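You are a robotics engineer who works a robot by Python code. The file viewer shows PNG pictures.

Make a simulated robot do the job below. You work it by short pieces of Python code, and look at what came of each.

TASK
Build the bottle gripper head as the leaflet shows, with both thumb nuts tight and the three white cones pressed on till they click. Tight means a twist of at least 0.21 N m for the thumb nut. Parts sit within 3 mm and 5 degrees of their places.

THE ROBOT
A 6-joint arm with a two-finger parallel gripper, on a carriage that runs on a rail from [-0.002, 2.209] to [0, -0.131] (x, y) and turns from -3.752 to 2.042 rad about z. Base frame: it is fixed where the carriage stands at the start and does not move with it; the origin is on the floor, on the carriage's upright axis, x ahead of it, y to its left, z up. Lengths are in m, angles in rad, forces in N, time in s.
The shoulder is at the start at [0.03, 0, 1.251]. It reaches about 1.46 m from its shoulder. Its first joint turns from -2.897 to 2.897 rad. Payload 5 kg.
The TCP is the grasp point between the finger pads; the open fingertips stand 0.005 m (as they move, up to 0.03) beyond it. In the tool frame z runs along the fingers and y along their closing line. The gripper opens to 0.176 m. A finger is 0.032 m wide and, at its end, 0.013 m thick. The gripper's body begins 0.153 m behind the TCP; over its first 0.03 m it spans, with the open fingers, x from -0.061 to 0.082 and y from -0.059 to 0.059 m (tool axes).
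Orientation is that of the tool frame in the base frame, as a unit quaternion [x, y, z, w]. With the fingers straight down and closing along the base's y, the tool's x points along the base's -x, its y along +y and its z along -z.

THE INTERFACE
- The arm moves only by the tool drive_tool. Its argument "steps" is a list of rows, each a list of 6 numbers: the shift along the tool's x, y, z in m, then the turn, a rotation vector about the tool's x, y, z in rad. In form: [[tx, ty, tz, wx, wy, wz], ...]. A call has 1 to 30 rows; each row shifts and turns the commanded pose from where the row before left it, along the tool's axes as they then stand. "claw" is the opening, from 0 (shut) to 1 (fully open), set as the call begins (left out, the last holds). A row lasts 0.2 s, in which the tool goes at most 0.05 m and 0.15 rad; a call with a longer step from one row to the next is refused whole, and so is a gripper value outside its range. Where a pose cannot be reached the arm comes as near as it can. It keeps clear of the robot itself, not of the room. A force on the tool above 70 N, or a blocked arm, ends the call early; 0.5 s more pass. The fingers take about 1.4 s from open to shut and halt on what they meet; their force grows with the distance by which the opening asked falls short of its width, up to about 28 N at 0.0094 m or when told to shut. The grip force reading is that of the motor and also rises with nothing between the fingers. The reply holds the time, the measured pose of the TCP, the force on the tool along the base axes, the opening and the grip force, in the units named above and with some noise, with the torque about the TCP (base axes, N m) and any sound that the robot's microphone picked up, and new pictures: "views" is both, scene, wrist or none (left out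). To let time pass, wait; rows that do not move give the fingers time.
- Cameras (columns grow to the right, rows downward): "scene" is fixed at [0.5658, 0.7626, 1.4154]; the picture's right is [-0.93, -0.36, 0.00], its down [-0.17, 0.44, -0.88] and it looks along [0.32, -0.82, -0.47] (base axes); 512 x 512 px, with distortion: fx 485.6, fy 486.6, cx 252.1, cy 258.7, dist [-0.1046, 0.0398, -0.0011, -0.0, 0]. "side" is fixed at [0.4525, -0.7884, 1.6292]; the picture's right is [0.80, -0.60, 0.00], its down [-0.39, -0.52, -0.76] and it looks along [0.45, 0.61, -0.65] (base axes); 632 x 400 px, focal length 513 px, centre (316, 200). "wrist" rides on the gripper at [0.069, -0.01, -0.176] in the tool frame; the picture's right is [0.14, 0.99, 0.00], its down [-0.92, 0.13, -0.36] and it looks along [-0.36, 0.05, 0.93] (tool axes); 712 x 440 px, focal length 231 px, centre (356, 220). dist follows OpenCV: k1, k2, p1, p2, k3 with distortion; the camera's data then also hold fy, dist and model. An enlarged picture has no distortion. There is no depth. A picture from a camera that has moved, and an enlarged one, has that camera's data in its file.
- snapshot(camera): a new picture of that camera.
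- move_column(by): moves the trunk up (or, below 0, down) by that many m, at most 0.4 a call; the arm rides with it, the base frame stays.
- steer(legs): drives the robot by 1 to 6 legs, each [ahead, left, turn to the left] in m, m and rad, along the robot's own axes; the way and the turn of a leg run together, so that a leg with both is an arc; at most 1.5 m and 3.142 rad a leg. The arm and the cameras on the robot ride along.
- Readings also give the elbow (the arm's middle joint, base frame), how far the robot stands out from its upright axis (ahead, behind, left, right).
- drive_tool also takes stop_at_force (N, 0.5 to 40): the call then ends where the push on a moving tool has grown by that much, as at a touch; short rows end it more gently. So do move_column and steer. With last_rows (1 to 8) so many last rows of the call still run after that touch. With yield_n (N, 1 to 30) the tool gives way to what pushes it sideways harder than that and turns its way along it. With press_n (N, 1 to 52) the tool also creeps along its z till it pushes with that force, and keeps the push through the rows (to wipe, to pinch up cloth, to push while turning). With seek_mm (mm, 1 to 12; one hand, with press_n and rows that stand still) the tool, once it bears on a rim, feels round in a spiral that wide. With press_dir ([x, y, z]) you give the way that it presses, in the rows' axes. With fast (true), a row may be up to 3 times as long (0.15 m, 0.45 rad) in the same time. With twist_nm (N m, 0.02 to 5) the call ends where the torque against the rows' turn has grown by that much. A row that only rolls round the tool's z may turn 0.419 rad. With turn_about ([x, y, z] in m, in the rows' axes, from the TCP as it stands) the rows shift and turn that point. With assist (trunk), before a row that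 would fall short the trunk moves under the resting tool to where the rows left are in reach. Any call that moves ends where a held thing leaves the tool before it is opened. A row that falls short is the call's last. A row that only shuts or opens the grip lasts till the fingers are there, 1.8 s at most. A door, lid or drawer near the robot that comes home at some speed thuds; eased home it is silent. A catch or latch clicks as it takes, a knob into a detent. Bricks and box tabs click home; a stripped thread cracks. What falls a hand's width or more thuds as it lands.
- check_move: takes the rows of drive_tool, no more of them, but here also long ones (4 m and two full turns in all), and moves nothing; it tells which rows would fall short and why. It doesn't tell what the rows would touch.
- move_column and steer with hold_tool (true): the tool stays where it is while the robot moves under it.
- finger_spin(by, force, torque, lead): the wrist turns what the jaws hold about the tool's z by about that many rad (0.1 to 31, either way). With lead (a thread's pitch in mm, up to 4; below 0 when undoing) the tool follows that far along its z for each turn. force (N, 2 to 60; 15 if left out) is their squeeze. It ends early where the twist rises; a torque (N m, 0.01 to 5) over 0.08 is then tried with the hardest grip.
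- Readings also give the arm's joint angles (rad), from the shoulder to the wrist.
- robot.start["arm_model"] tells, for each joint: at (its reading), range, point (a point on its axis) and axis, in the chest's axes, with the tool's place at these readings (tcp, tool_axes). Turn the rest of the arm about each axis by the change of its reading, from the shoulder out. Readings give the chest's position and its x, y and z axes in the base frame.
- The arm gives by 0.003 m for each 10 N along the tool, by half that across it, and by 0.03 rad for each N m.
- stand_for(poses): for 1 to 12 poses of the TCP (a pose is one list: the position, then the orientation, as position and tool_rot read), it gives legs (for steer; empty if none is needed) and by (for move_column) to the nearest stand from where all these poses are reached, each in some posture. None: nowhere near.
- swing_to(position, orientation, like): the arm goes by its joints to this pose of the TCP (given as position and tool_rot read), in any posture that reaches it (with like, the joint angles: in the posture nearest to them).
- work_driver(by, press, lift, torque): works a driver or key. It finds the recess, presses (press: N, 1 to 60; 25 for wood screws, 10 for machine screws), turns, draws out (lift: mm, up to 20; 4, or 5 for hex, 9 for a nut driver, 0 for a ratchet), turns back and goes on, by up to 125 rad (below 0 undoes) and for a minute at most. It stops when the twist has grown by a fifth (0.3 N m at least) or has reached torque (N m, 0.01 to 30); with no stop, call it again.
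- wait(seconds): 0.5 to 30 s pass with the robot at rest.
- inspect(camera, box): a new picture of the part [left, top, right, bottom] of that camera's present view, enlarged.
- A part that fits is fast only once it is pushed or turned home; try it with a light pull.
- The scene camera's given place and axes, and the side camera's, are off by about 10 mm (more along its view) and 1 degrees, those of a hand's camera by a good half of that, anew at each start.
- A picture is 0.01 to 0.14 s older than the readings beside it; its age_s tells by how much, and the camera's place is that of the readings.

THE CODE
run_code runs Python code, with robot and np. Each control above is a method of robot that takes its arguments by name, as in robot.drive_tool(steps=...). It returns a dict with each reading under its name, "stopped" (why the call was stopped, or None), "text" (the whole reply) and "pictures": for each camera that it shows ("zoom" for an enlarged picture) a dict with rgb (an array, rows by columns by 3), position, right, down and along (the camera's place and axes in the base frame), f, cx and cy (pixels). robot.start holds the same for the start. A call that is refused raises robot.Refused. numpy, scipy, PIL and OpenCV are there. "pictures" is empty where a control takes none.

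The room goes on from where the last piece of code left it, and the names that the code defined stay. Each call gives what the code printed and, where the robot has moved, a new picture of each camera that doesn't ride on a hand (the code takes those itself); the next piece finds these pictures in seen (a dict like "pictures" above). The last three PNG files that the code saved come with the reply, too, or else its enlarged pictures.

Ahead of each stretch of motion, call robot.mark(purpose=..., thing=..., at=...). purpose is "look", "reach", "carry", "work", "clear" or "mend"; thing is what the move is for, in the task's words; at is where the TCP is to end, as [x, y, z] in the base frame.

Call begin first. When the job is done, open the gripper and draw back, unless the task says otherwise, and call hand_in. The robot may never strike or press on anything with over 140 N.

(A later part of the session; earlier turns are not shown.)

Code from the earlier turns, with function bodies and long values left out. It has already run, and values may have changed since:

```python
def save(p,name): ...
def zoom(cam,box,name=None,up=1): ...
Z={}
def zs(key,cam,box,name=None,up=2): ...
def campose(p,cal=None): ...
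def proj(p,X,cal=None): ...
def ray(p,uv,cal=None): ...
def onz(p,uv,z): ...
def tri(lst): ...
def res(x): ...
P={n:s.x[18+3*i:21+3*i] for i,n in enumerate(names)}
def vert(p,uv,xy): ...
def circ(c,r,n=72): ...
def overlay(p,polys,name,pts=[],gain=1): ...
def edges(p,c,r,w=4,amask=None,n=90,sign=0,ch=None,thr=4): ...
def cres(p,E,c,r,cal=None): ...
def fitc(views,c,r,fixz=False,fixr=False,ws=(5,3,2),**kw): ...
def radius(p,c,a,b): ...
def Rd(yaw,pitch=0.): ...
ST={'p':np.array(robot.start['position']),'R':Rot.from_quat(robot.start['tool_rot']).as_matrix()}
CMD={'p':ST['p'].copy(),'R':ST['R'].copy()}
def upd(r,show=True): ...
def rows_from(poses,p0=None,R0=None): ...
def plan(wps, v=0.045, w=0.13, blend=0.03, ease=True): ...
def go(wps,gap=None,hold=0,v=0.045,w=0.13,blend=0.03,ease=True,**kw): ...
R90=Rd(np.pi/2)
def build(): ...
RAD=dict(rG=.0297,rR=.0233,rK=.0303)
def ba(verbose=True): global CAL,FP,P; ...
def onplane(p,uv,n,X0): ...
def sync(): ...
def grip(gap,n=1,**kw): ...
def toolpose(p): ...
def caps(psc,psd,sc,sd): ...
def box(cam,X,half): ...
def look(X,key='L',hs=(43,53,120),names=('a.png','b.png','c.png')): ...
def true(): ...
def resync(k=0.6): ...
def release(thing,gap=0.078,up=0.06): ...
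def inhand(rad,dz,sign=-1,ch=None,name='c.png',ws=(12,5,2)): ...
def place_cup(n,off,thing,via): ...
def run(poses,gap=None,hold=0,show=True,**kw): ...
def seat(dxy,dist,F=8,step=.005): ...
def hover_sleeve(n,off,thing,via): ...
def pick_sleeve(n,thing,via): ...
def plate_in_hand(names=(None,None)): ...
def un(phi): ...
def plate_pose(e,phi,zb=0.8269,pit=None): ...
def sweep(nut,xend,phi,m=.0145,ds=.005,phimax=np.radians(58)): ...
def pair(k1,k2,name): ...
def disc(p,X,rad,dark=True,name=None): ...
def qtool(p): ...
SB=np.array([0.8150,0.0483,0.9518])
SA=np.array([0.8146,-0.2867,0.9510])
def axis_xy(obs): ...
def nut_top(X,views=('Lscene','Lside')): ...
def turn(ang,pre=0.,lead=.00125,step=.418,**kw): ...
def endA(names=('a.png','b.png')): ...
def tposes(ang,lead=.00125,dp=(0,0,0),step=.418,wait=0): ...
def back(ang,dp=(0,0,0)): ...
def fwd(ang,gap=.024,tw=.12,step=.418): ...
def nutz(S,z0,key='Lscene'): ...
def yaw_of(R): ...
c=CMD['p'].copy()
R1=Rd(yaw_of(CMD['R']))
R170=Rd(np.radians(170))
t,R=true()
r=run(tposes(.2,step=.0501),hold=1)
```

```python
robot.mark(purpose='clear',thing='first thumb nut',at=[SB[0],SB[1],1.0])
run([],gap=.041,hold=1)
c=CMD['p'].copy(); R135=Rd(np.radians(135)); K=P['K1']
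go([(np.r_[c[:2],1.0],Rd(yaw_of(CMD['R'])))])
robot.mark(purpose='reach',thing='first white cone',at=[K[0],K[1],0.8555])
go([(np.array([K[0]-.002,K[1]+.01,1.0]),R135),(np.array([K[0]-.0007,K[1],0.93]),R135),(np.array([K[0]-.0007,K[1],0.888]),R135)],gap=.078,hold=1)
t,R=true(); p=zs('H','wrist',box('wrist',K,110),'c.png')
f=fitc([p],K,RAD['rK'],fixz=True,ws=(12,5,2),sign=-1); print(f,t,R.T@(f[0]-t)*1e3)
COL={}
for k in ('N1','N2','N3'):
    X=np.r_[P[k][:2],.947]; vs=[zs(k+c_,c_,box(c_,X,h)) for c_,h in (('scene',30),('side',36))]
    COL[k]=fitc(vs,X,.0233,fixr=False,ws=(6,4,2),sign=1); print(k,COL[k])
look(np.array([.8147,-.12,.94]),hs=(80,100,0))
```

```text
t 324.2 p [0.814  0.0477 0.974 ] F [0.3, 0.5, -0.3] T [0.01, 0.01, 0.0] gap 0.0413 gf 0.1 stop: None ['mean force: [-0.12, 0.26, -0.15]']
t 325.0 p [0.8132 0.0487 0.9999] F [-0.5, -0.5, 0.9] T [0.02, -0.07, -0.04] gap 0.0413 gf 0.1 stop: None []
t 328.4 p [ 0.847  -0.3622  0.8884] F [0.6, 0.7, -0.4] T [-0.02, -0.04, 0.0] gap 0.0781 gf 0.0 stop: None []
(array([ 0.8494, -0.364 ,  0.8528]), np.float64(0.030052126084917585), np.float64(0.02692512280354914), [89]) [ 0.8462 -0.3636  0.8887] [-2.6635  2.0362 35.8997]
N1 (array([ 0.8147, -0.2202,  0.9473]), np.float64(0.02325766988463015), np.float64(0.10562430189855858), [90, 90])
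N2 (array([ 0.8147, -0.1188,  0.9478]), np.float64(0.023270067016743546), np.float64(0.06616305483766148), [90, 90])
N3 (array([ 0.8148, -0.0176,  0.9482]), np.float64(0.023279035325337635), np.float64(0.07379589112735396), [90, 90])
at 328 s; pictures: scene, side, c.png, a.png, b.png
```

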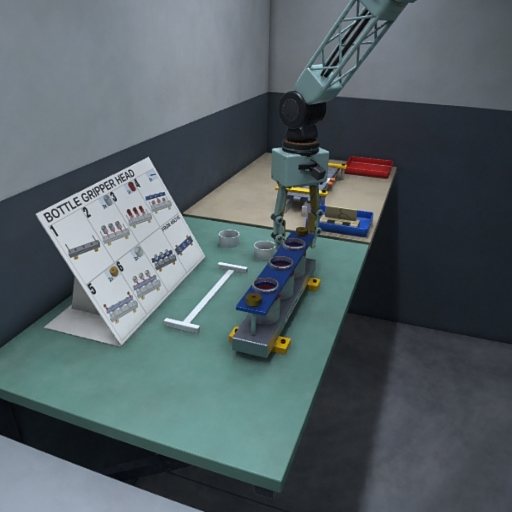

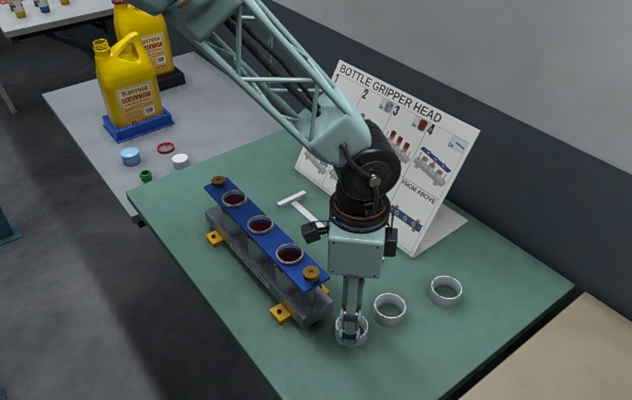

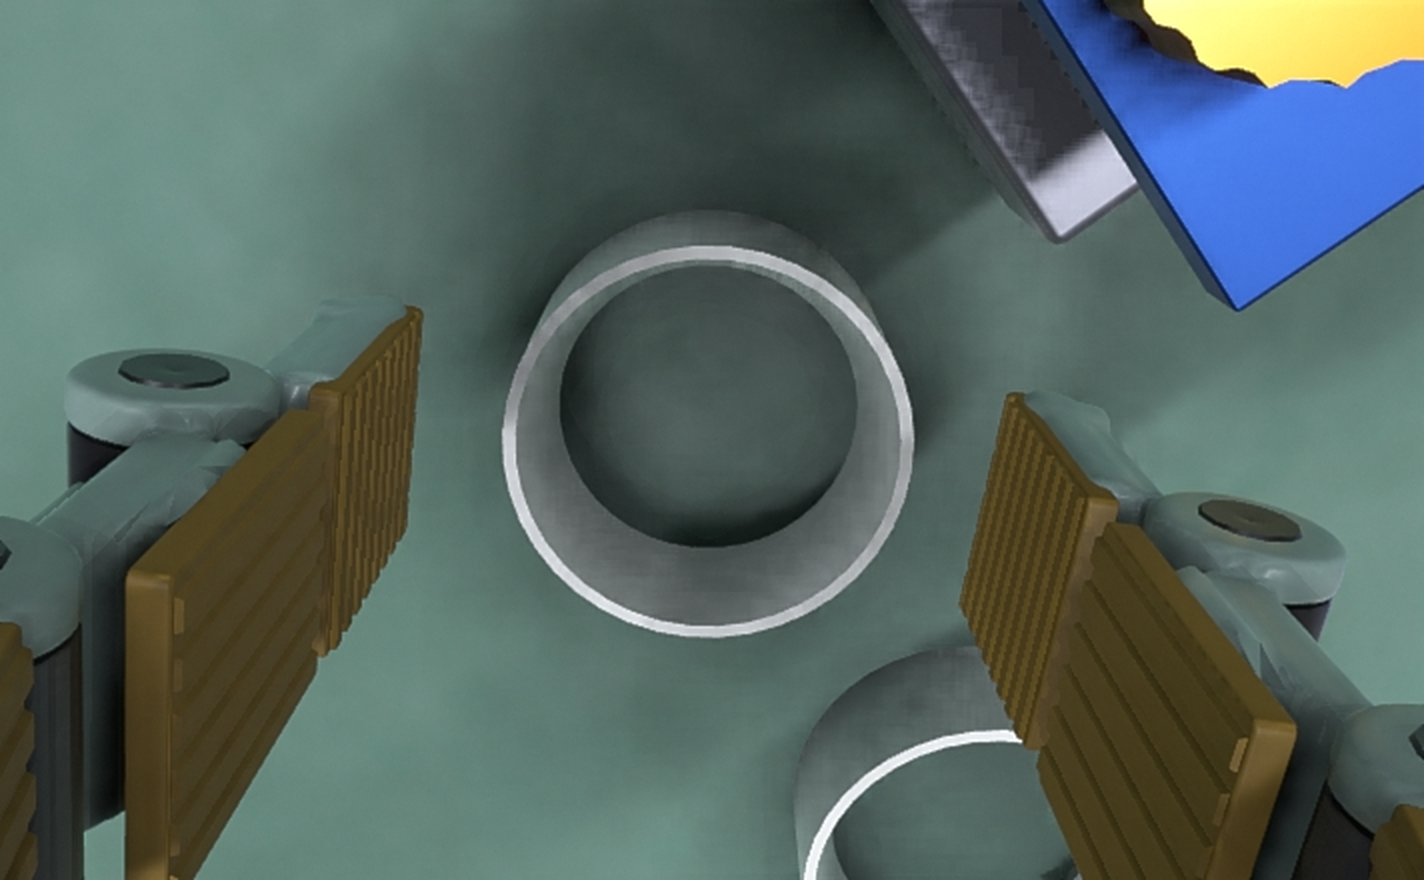

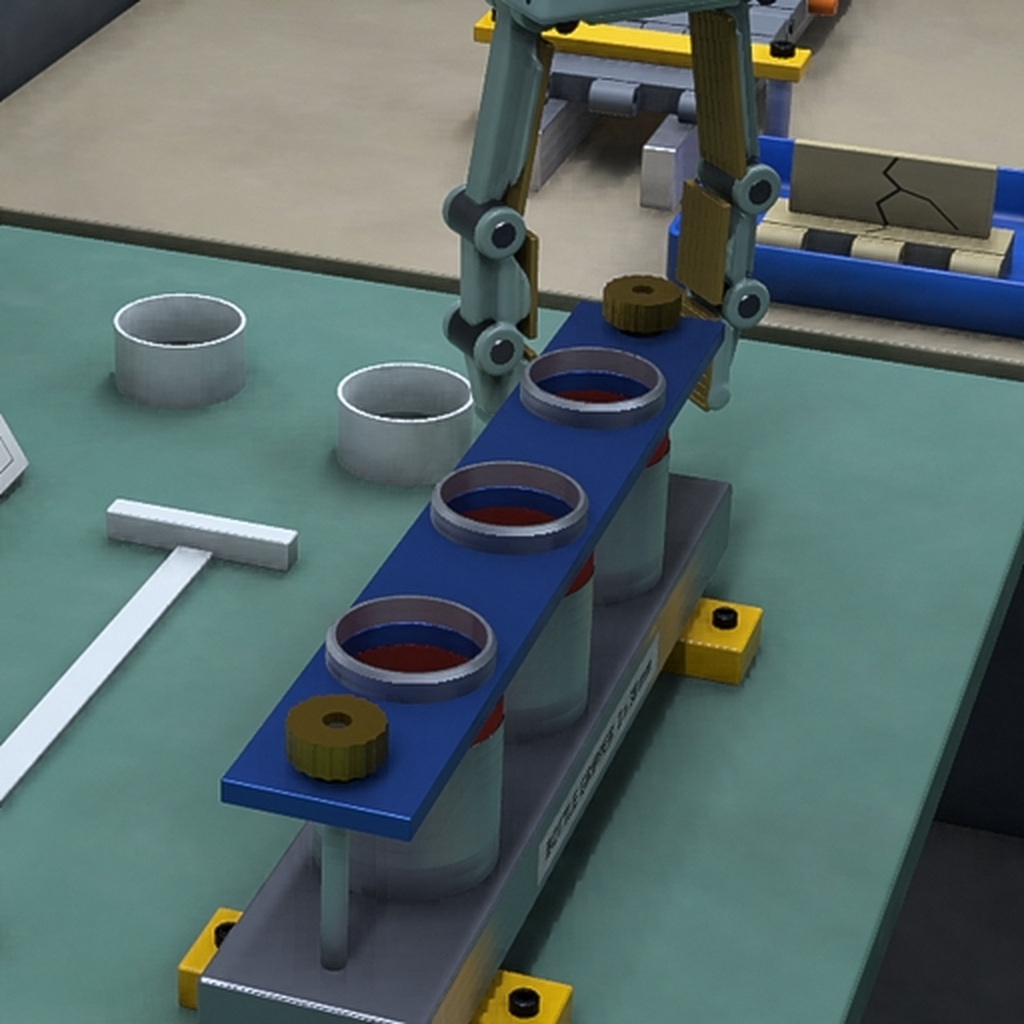

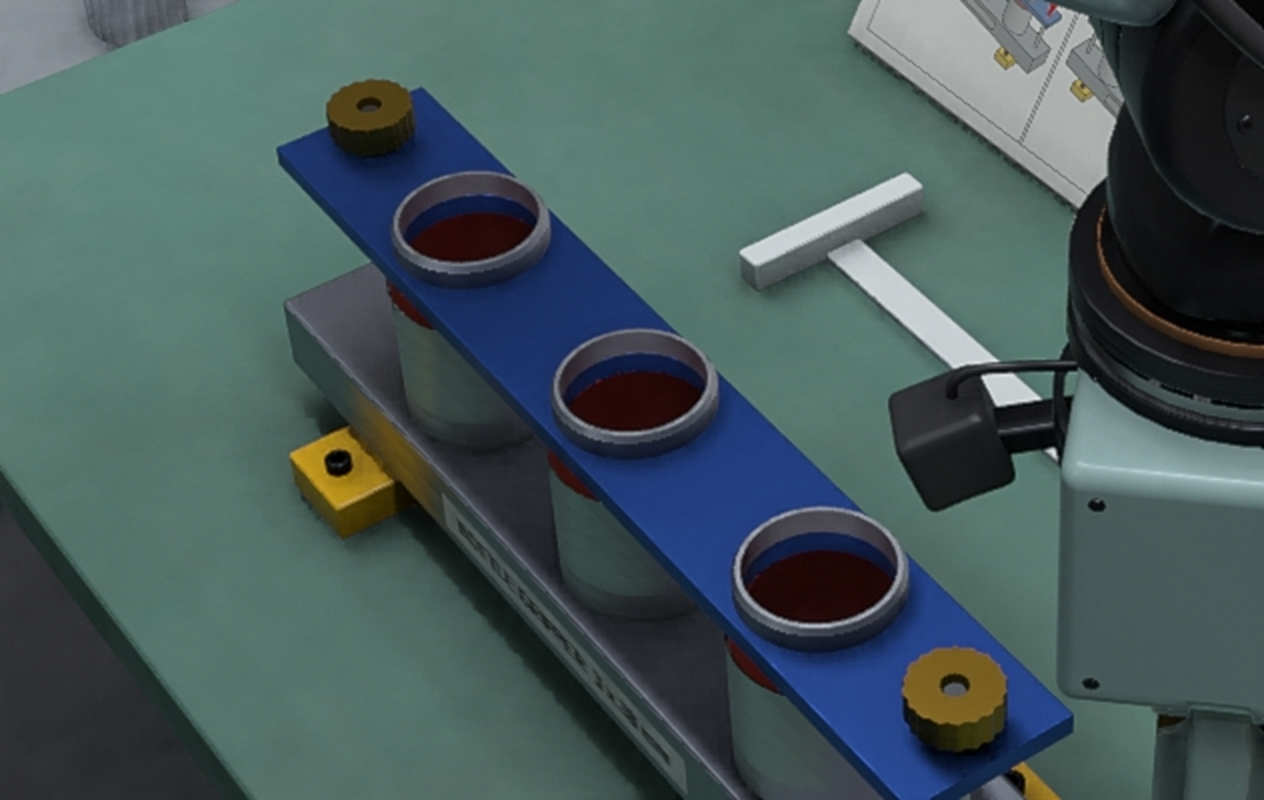

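```python
CN={k:COL[k][0] for k in COL}
go([CMD['p']+[.0022,-.0008,0.8555-0.888]],v=.025)
grip(0,3)
N=CN['N3']
robot.mark(purpose='carry',thing='first white cone',at=[N[0],N[1],0.971])
c=CMD['p'].copy()
run([(c+[0,0,.002],R135),(c+[0,0,.006],R135),(c+[0,0,.016],R135)])
d=inhand(RAD['rK'],-.003)
print(CMD['p'],ST['p'])
```

```text
t 329.2 p [ 0.8505 -0.3646  0.8565] F [-0.3, 0.6, 0.5] T [-0.01, -0.02, -0.01] gap 0.0781 gf 0.0 stop: None []
t 330.4 p [ 0.8504 -0.3645  0.8562] F [0.1, -0.6, 0.4] T [-0.01, 0.01, 0.0] gap 0.059 gf 27.4 stop: None ['mean force: [0.02, -0.06, 0.04]']
t 331.5 p [ 0.8501 -0.3638  0.8707] F [-0.1, -0.4, -0.4] T [0.02, 0.04, -0.04] gap 0.059 gf 28.0 stop: None []
in hand (base axes) [ 1.    0.04 -2.28] fit 0.034 [90] true [ 0.8477 -0.3631  0.8686]
[ 0.8507 -0.3635  0.8715] [ 0.8501 -0.3638  0.8707]
at 331 s; pictures: scene, side, c.png
```

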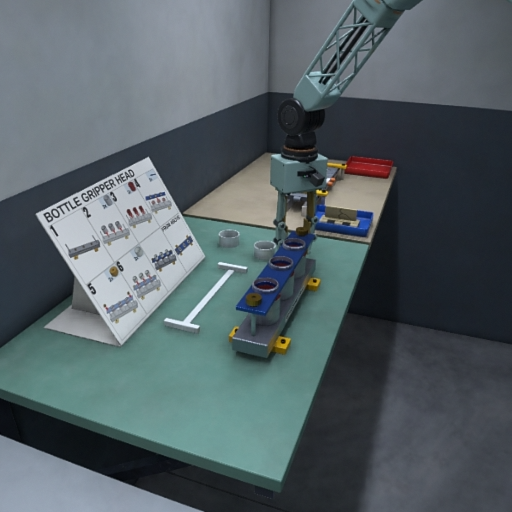

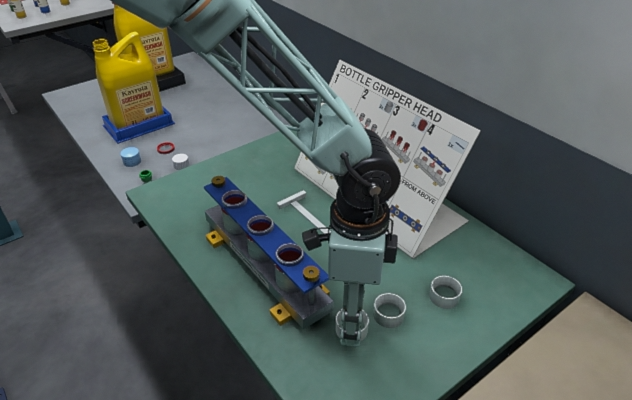

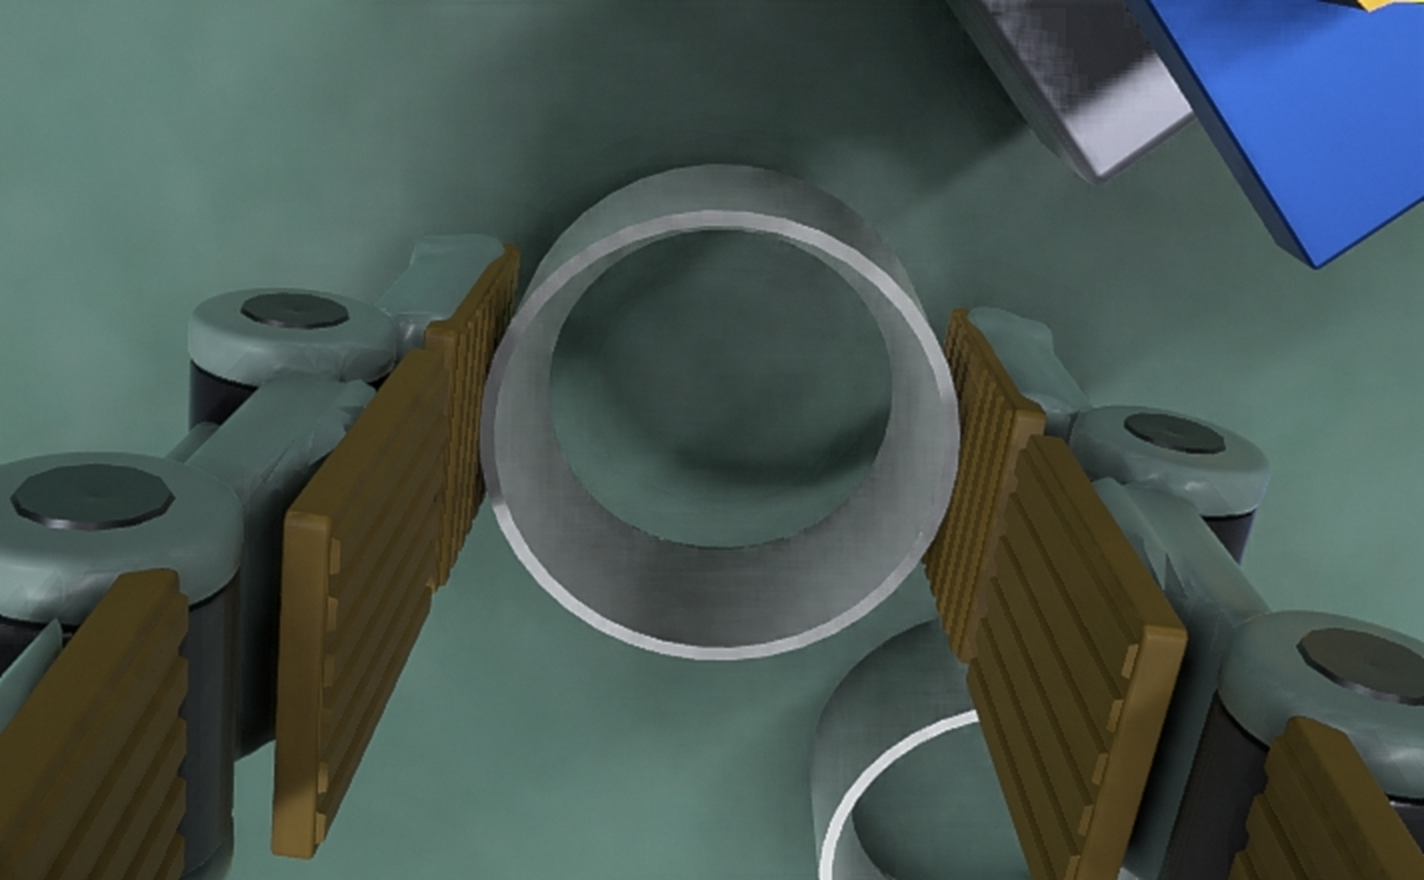

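```python
c=CMD['p'].copy()
go([(np.r_[c[:2],1.01],R135),(np.array([N[0]+.0005,N[1]+.0005,1.01]),R90),(np.array([N[0]+.0005,N[1]+.0005,0.9845]),R90)],hold=2,blend=.025)
def cone_top(X,hs=(40,48,0)):
    look(X-[0,0,.012],hs=hs)
    return fitc([Z['Lscene'],Z['Lside']],X,RAD['rK'],fixr=True,ws=(10,5,2),sign=-1)
t=true()[0]; print(t)
f=cone_top(t-[0,0,.0025]); print(f,(f[0]-N)*1e3)
d=inhand(RAD['rK'],-.003)
```

```text
t 334.8 p [ 0.8152 -0.0167  0.984 ] F [0.8, -0.5, 0.6] T [-0.03, -0.03, -0.01] gap 0.059 gf 27.9 stop: None ['mean force: [0.26, 0.18, -1.16]']
[ 0.8145 -0.0155  0.9833]
(array([ 0.8146, -0.0164,  0.9829]), np.float64(0.029913533560597963), np.float64(0.21353320764790595), [69, 65]) [-0.2048  1.2332 34.6915]
in hand (base axes) [ 0.74 -0.66 -2.05] fit 0.024 [90] true [ 0.8145 -0.0155  0.9833]
at 335 s; pictures: scene, side, a.png, b.png, c.png
```

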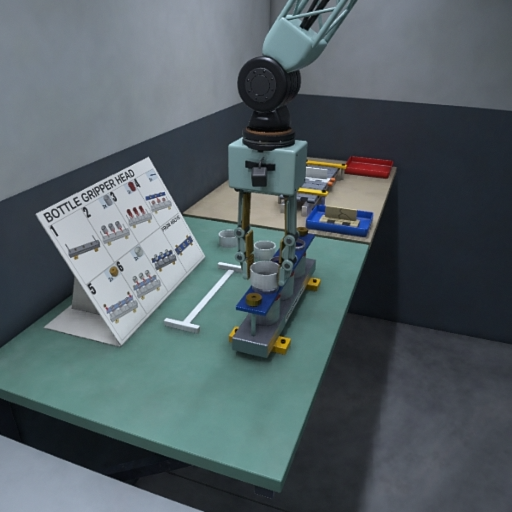

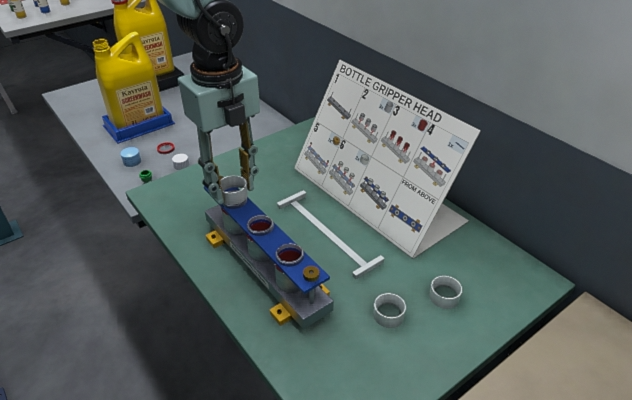

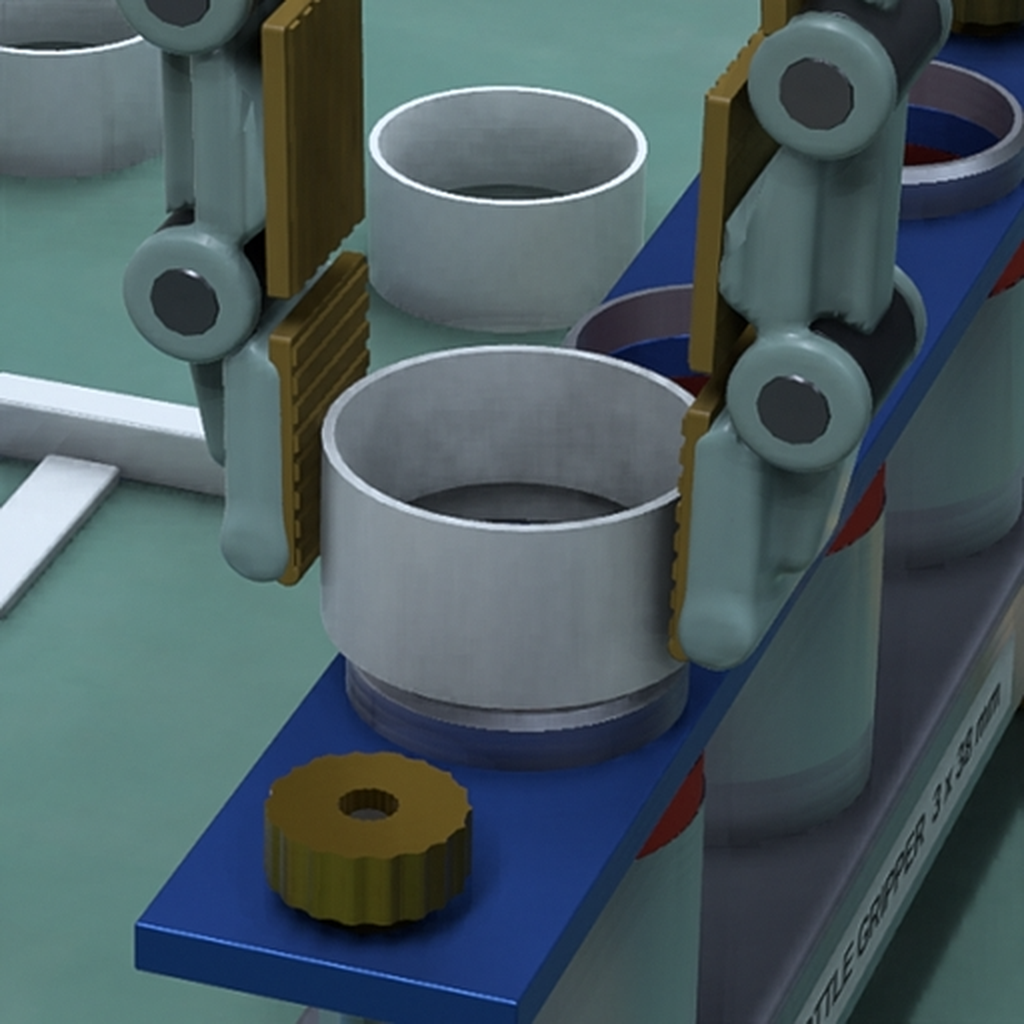

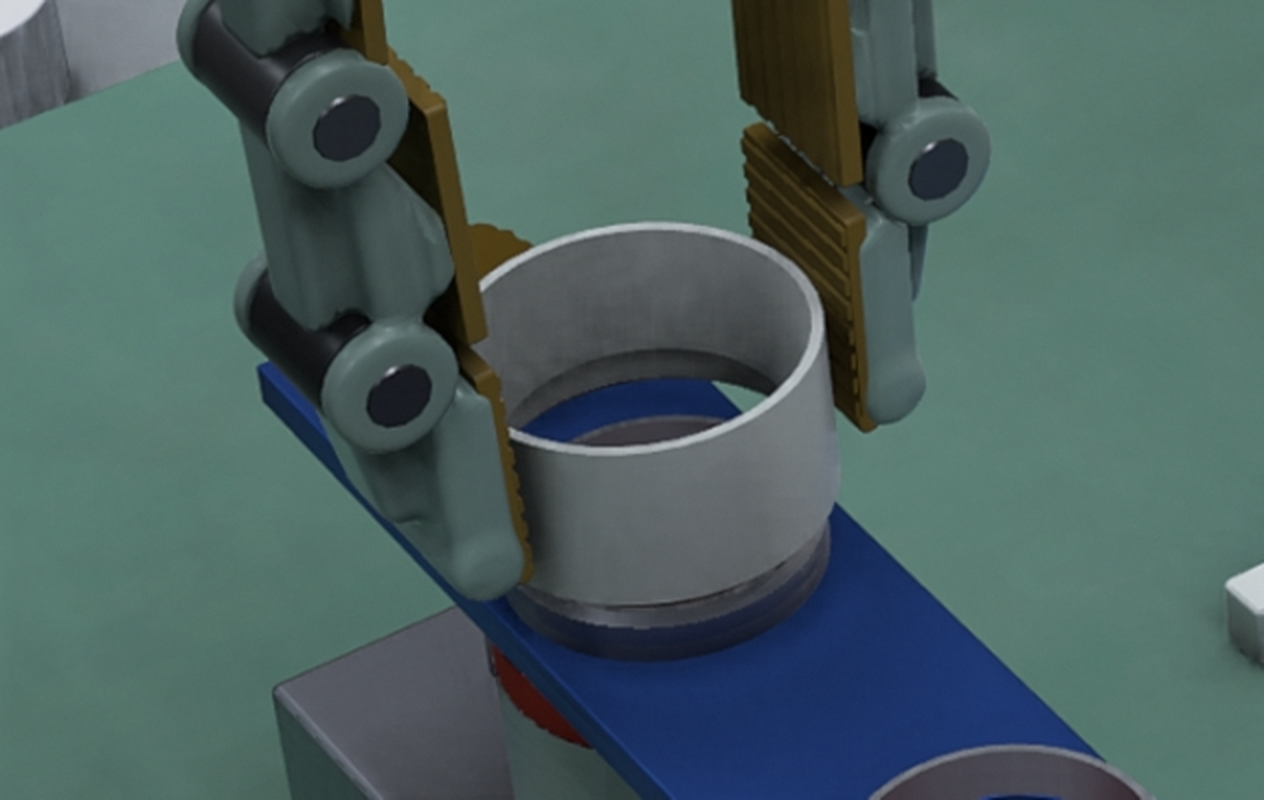

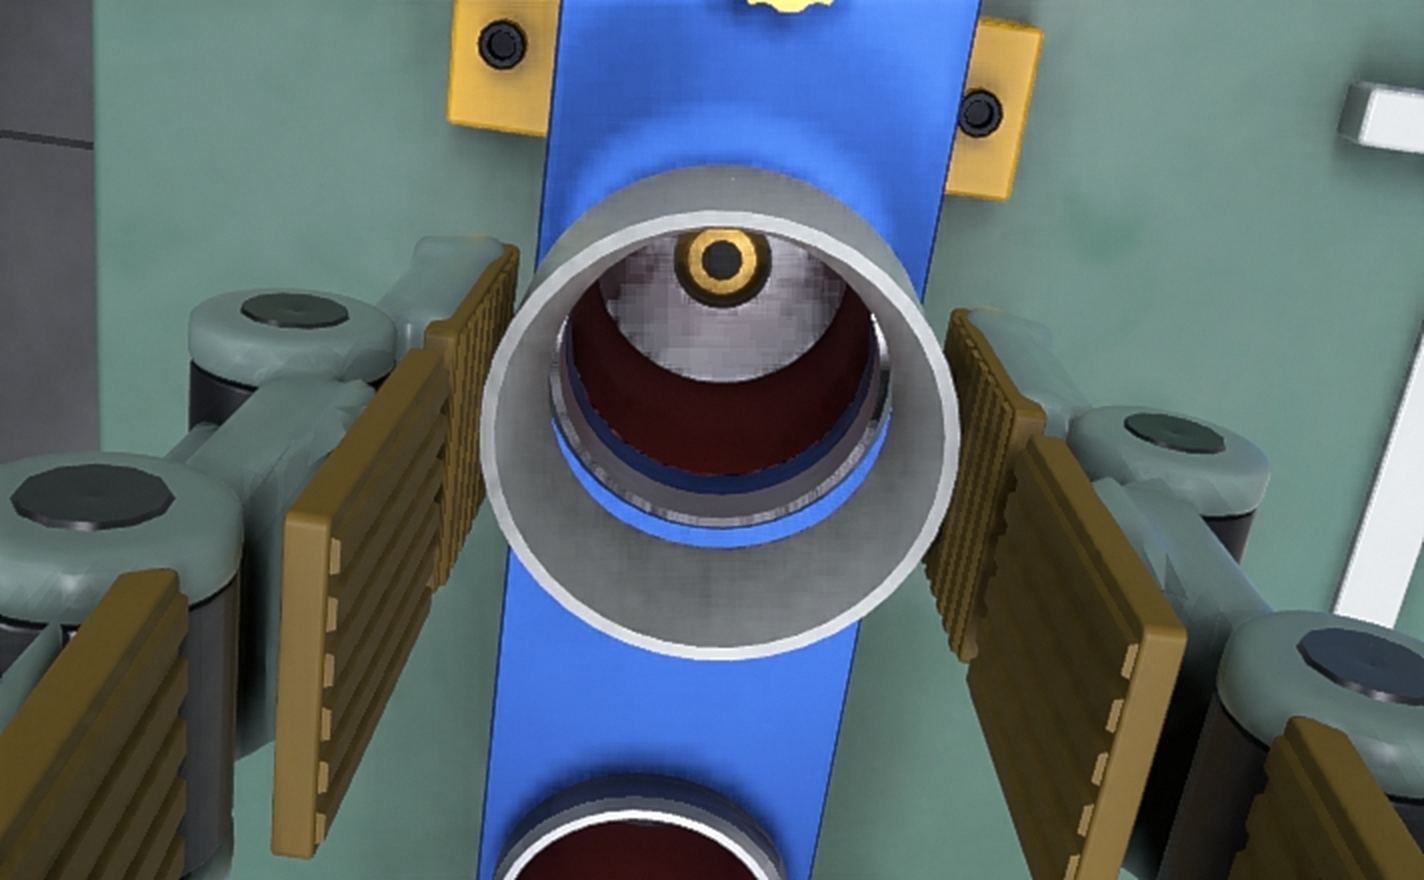

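```python
a=CMD['p']+[-.0002,-.0011,0]
r=run([(a-[0,0,z],R90) for z in (.002,.0045,.007,.0095,.012,.0145,.017)],stop_at_force=6); print(r['text'])
t=true()[0]; print(t,CMD['p'])
f=cone_top(t-[0,0,.001]); print(f,(f[0]-N)*1e3)
```

```text
t 336.9 p [ 0.815  -0.0189  0.97  ] F [0.3, -0.5, -0.4] T [0.0, -0.02, 0.05] gap 0.059 gf 27.3 stop: stopped in row 7: the force on the tool changed by as much as was asked; the commanded pose now lies on the row's line, as far along as the tool got ['heard: snap']
time_s: 336.9
position: [0.815, -0.0189, 0.97]
tool_rot: [0.708, 0.706, -0.001, 0.0]
ft_force: [0.3, -0.5, -0.4]
ft_torque: [0.0, -0.02, 0.05]
finger_gap: 0.059
finger_force: 27.3
joint angles: [0.023, 0.792, 0.0, 1.78, 0.0, 0.571, 1.552]
elbow: [0.5222, -0.0118, 1.6733]
joints allow a turn about the tool's z of: [1.396, -4.538]
trunk travel left (down, up): [-0.218, 0.132]
robot x, y, heading: [-0.0004, -0.0018, 0.001]
stands out: [0.874, 0.247, 2.439, 0.361]
chest position: [-0.0004, 0.0001, 1.2518]
chest axes: [[1.0, 0.0, 0.0], [0.0, 1.0, 0.0], [0.0, 0.0, 1.0]]
heard: snap
stopped in row 7: the force on the tool changed by as much as was asked; the commanded pose now lies on the row's line, as far along as the tool got
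[ 0.815  -0.0184  0.9695] [ 0.8151 -0.0182  0.9675]
(array([ 0.8147, -0.0173,  0.9691]), np.float64(0.029913536460768917), np.float64(0.0960688245804208), [43, 67]) [-0.1618  0.2486 20.9258]
at 337 s; pictures: scene, side, a.png, b.png
```

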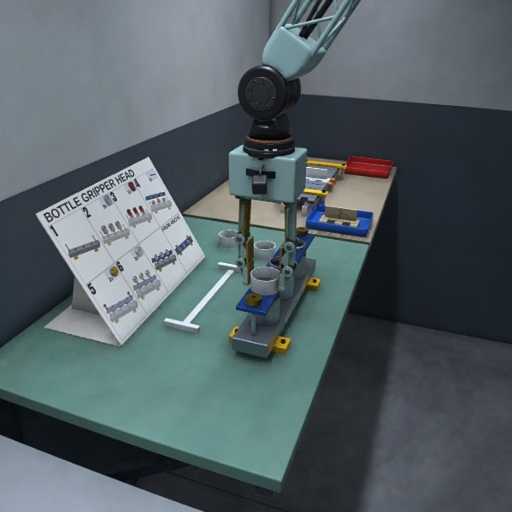

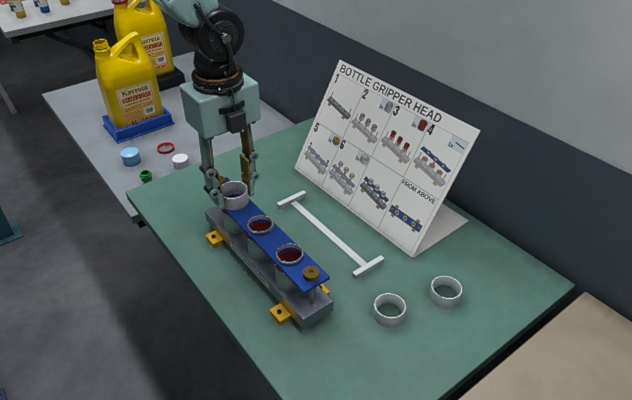

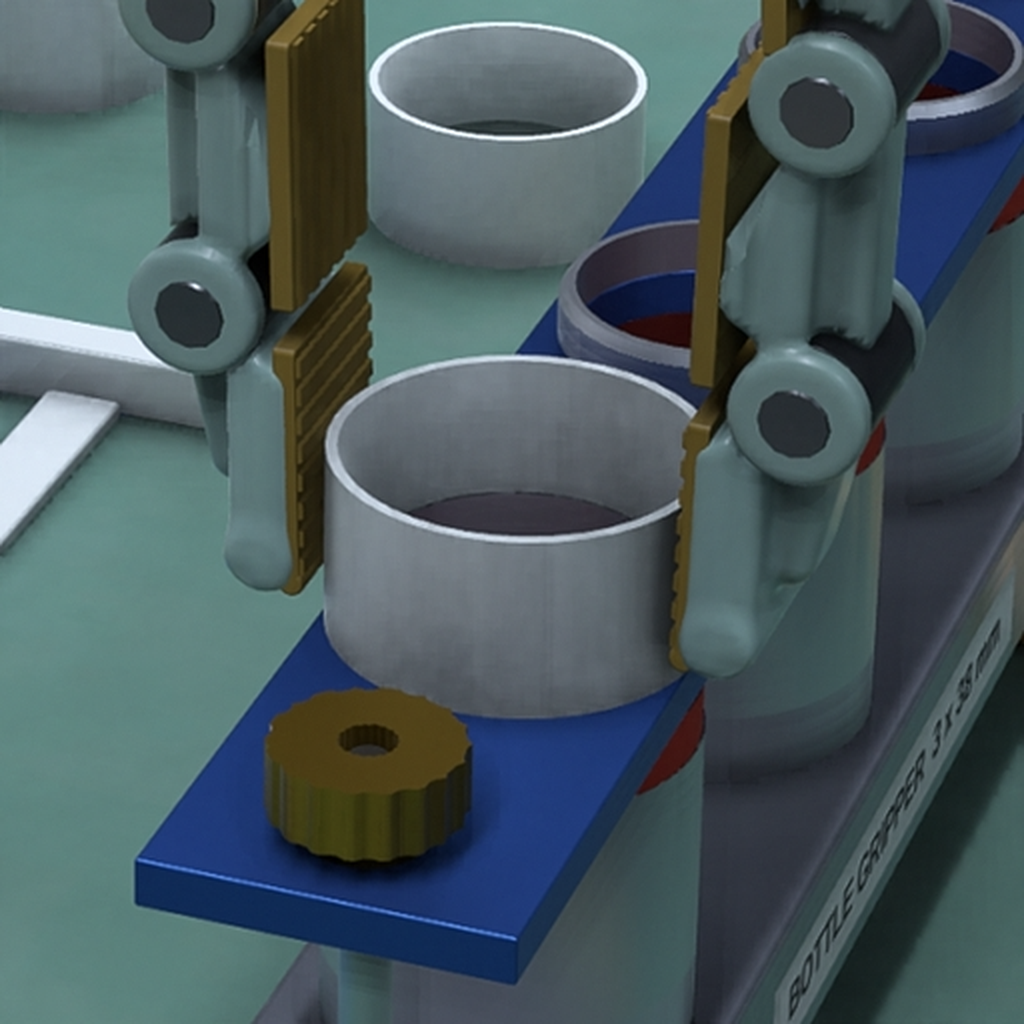

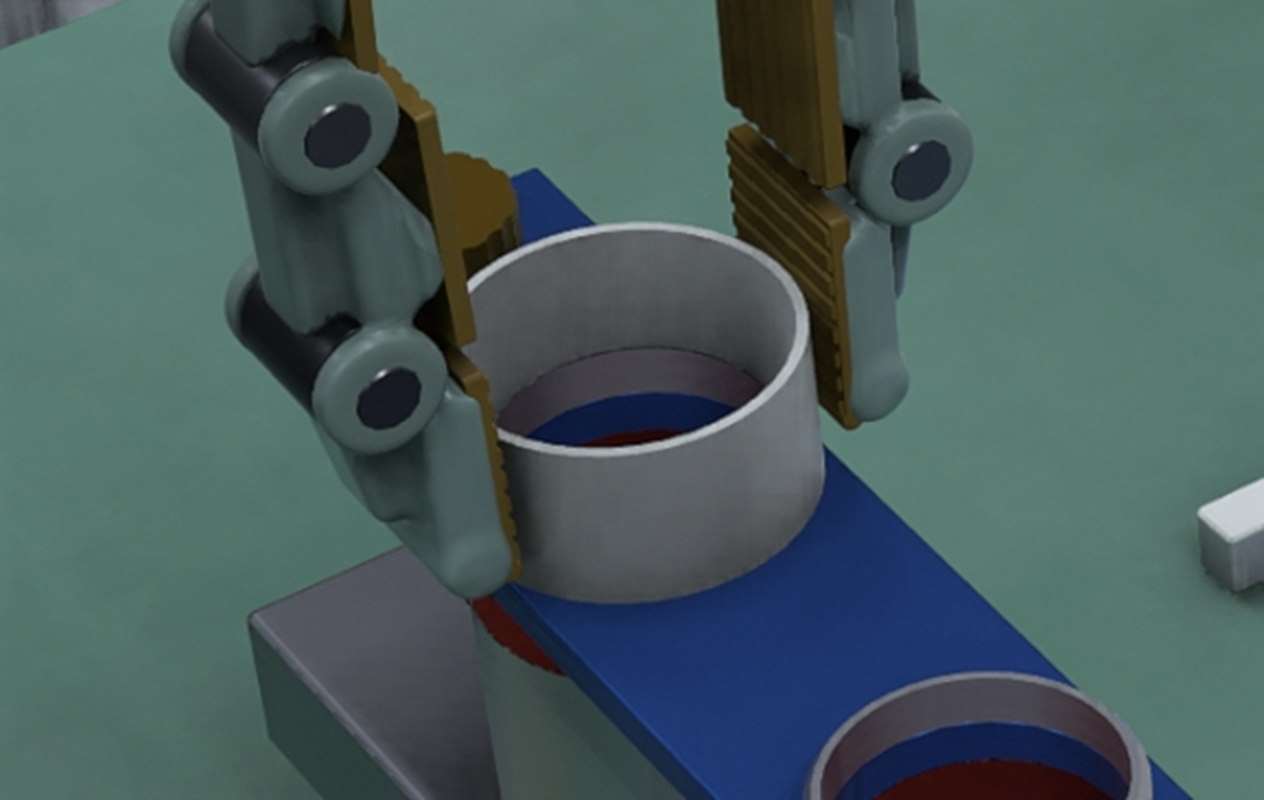

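```python
CMD['p'][2]=0.9697
robot.mark(purpose='work',thing='first white cone',at=[N[0],N[1],0.970])
c=CMD['p'].copy()
run([(c-[0,0,.002],R90),(c-[0,0,.004],R90)],hold=2)
f=cone_top(np.r_[N[:2],.969]); print(f,(f[0]-N)*1e3)
run([(c-[0,0,.001],R90),(c+[0,0,.0012],R90)],hold=3)
f=cone_top(np.r_[N[:2],.969]); print(f,(f[0]-N)*1e3)
```

```text
t 337.7 p [ 0.8151 -0.0189  0.97  ] F [-3.7, -0.9, 7.5] T [-0.05, -0.02, 0.04] gap 0.059 gf 27.1 stop: None ['mean force: [-3.29, -1.39, 7.3]']
(array([ 0.8147, -0.0174,  0.9691]), np.float64(0.029913536160388776), np.float64(0.10307942448268756), [45, 68]) [-0.1585  0.2242 20.9061]
t 338.8 p [ 0.815  -0.0189  0.97  ] F [-1.0, -0.5, -5.7] T [0.01, -0.08, 0.08] gap 0.059 gf 27.0 stop: None ['mean force: [0.06, -0.22, -4.9]']
(array([ 0.8147, -0.0174,  0.9691]), np.float64(0.029913536249681273), np.float64(0.0965618797280042), [42, 68]) [-0.1595  0.2308 20.9174]
at 339 s; pictures: scene, side, a.png, b.png
```

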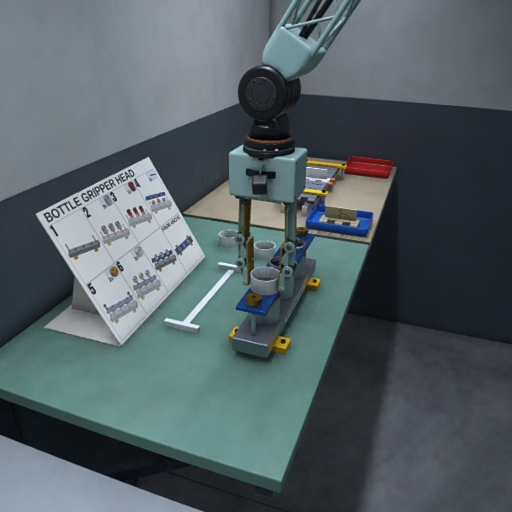

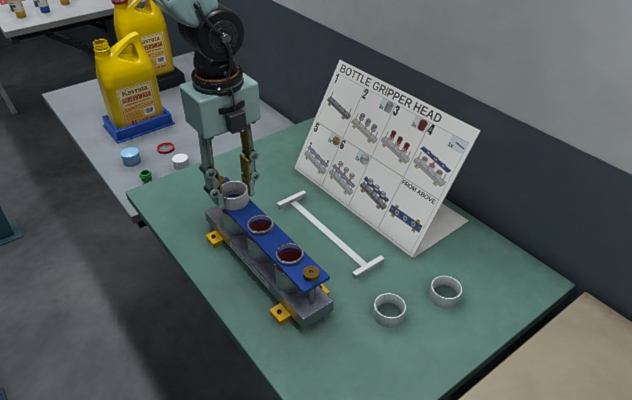

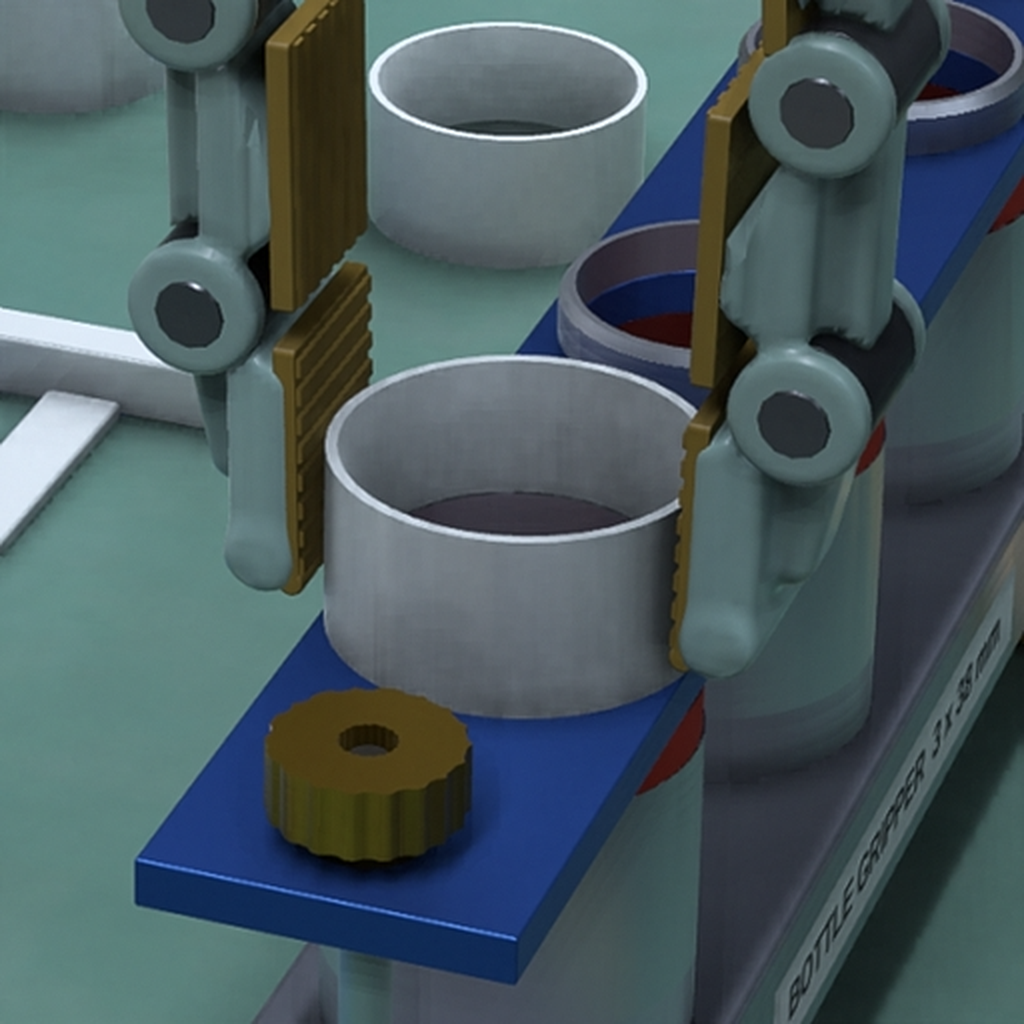

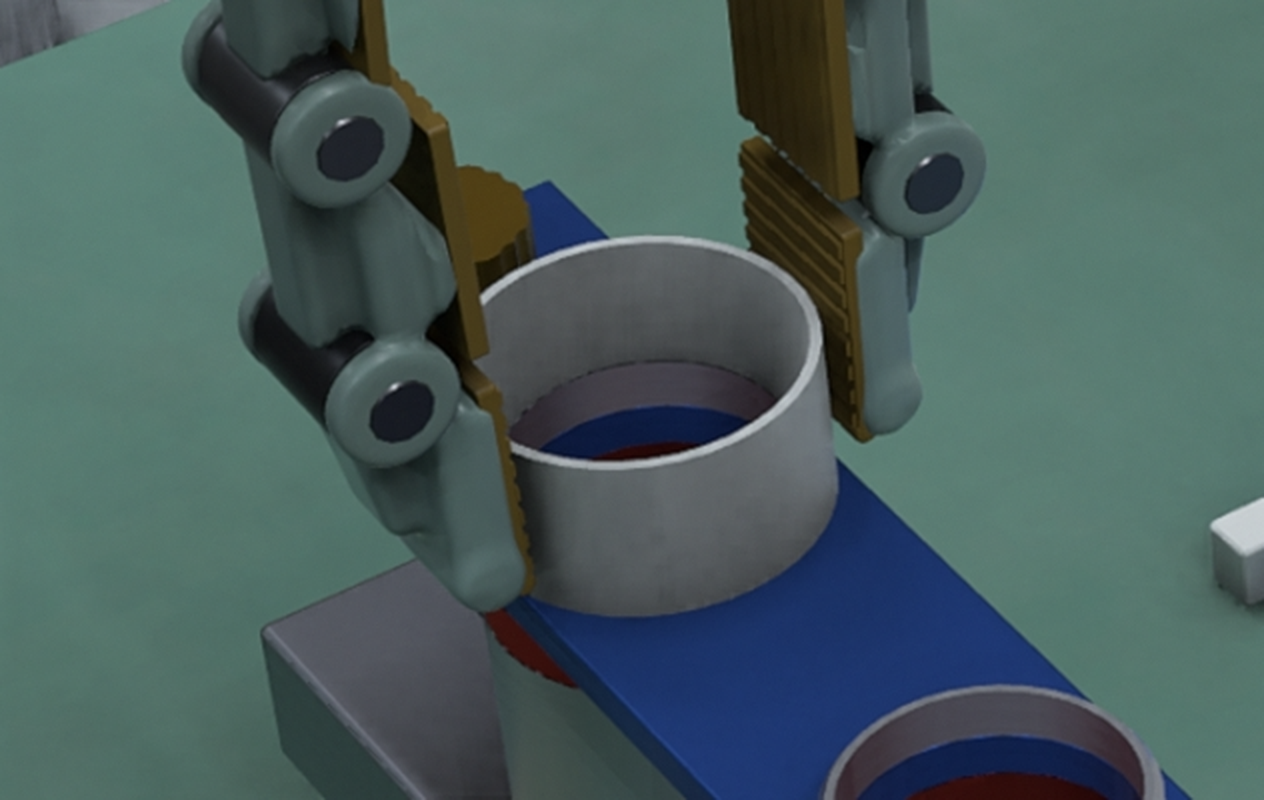

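```python
robot.mark(purpose='clear',thing='first white cone',at=[N[0],N[1],1.01])
run([(CMD['p']-[0,0,.001],R90)],gap=.078,hold=1)
c=CMD['p'].copy(); K=P['K2']
go([np.r_[c[:2],1.005]])
robot.mark(purpose='reach',thing='second white cone',at=[K[0],K[1],0.8555])
go([np.array([K[0]-.01,K[1]+.03,0.995]),np.array([K[0]+.0005,K[1],0.93]),np.array([K[0]+.0005,K[1],0.888])],hold=1)
t,R=true(); p=zs('H','wrist',box('wrist',K,110),'c.png')
f=fitc([p],K,RAD['rK'],fixz=True,ws=(12,5,2),sign=-1); print(f,t,R.T@(f[0]-t)*1e3)
e=R.T@(f[0]-t); e[1]-=.00068; e[2]=0; dK=R@e; print(dK)
```

```text
t 340.2 p [ 0.8156 -0.0184  0.9719] F [0.0, -0.7, 0.8] T [0.01, -0.01, 0.0] gap 0.078 gf 0.1 stop: None []
t 340.9 p [ 0.8154 -0.0186  1.005 ] F [-0.3, -0.7, -0.5] T [-0.05, 0.15, 0.01] gap 0.078 gf 0.0 stop: None []
t 343.7 p [ 0.9366 -0.3727  0.8891] F [0.2, 0.3, -0.8] T [-0.01, -0.01, -0.01] gap 0.078 gf 0.2 stop: None []
(array([ 0.9363, -0.373 ,  0.8527]), np.float64(0.02987426159922383), np.float64(0.026355073196041717), [90]) [ 0.934  -0.3715  0.8891] [-1.4768  2.3252 36.4175]
[ 0.0016 -0.0015  0.    ]
at 344 s; pictures: scene, side, c.png
```

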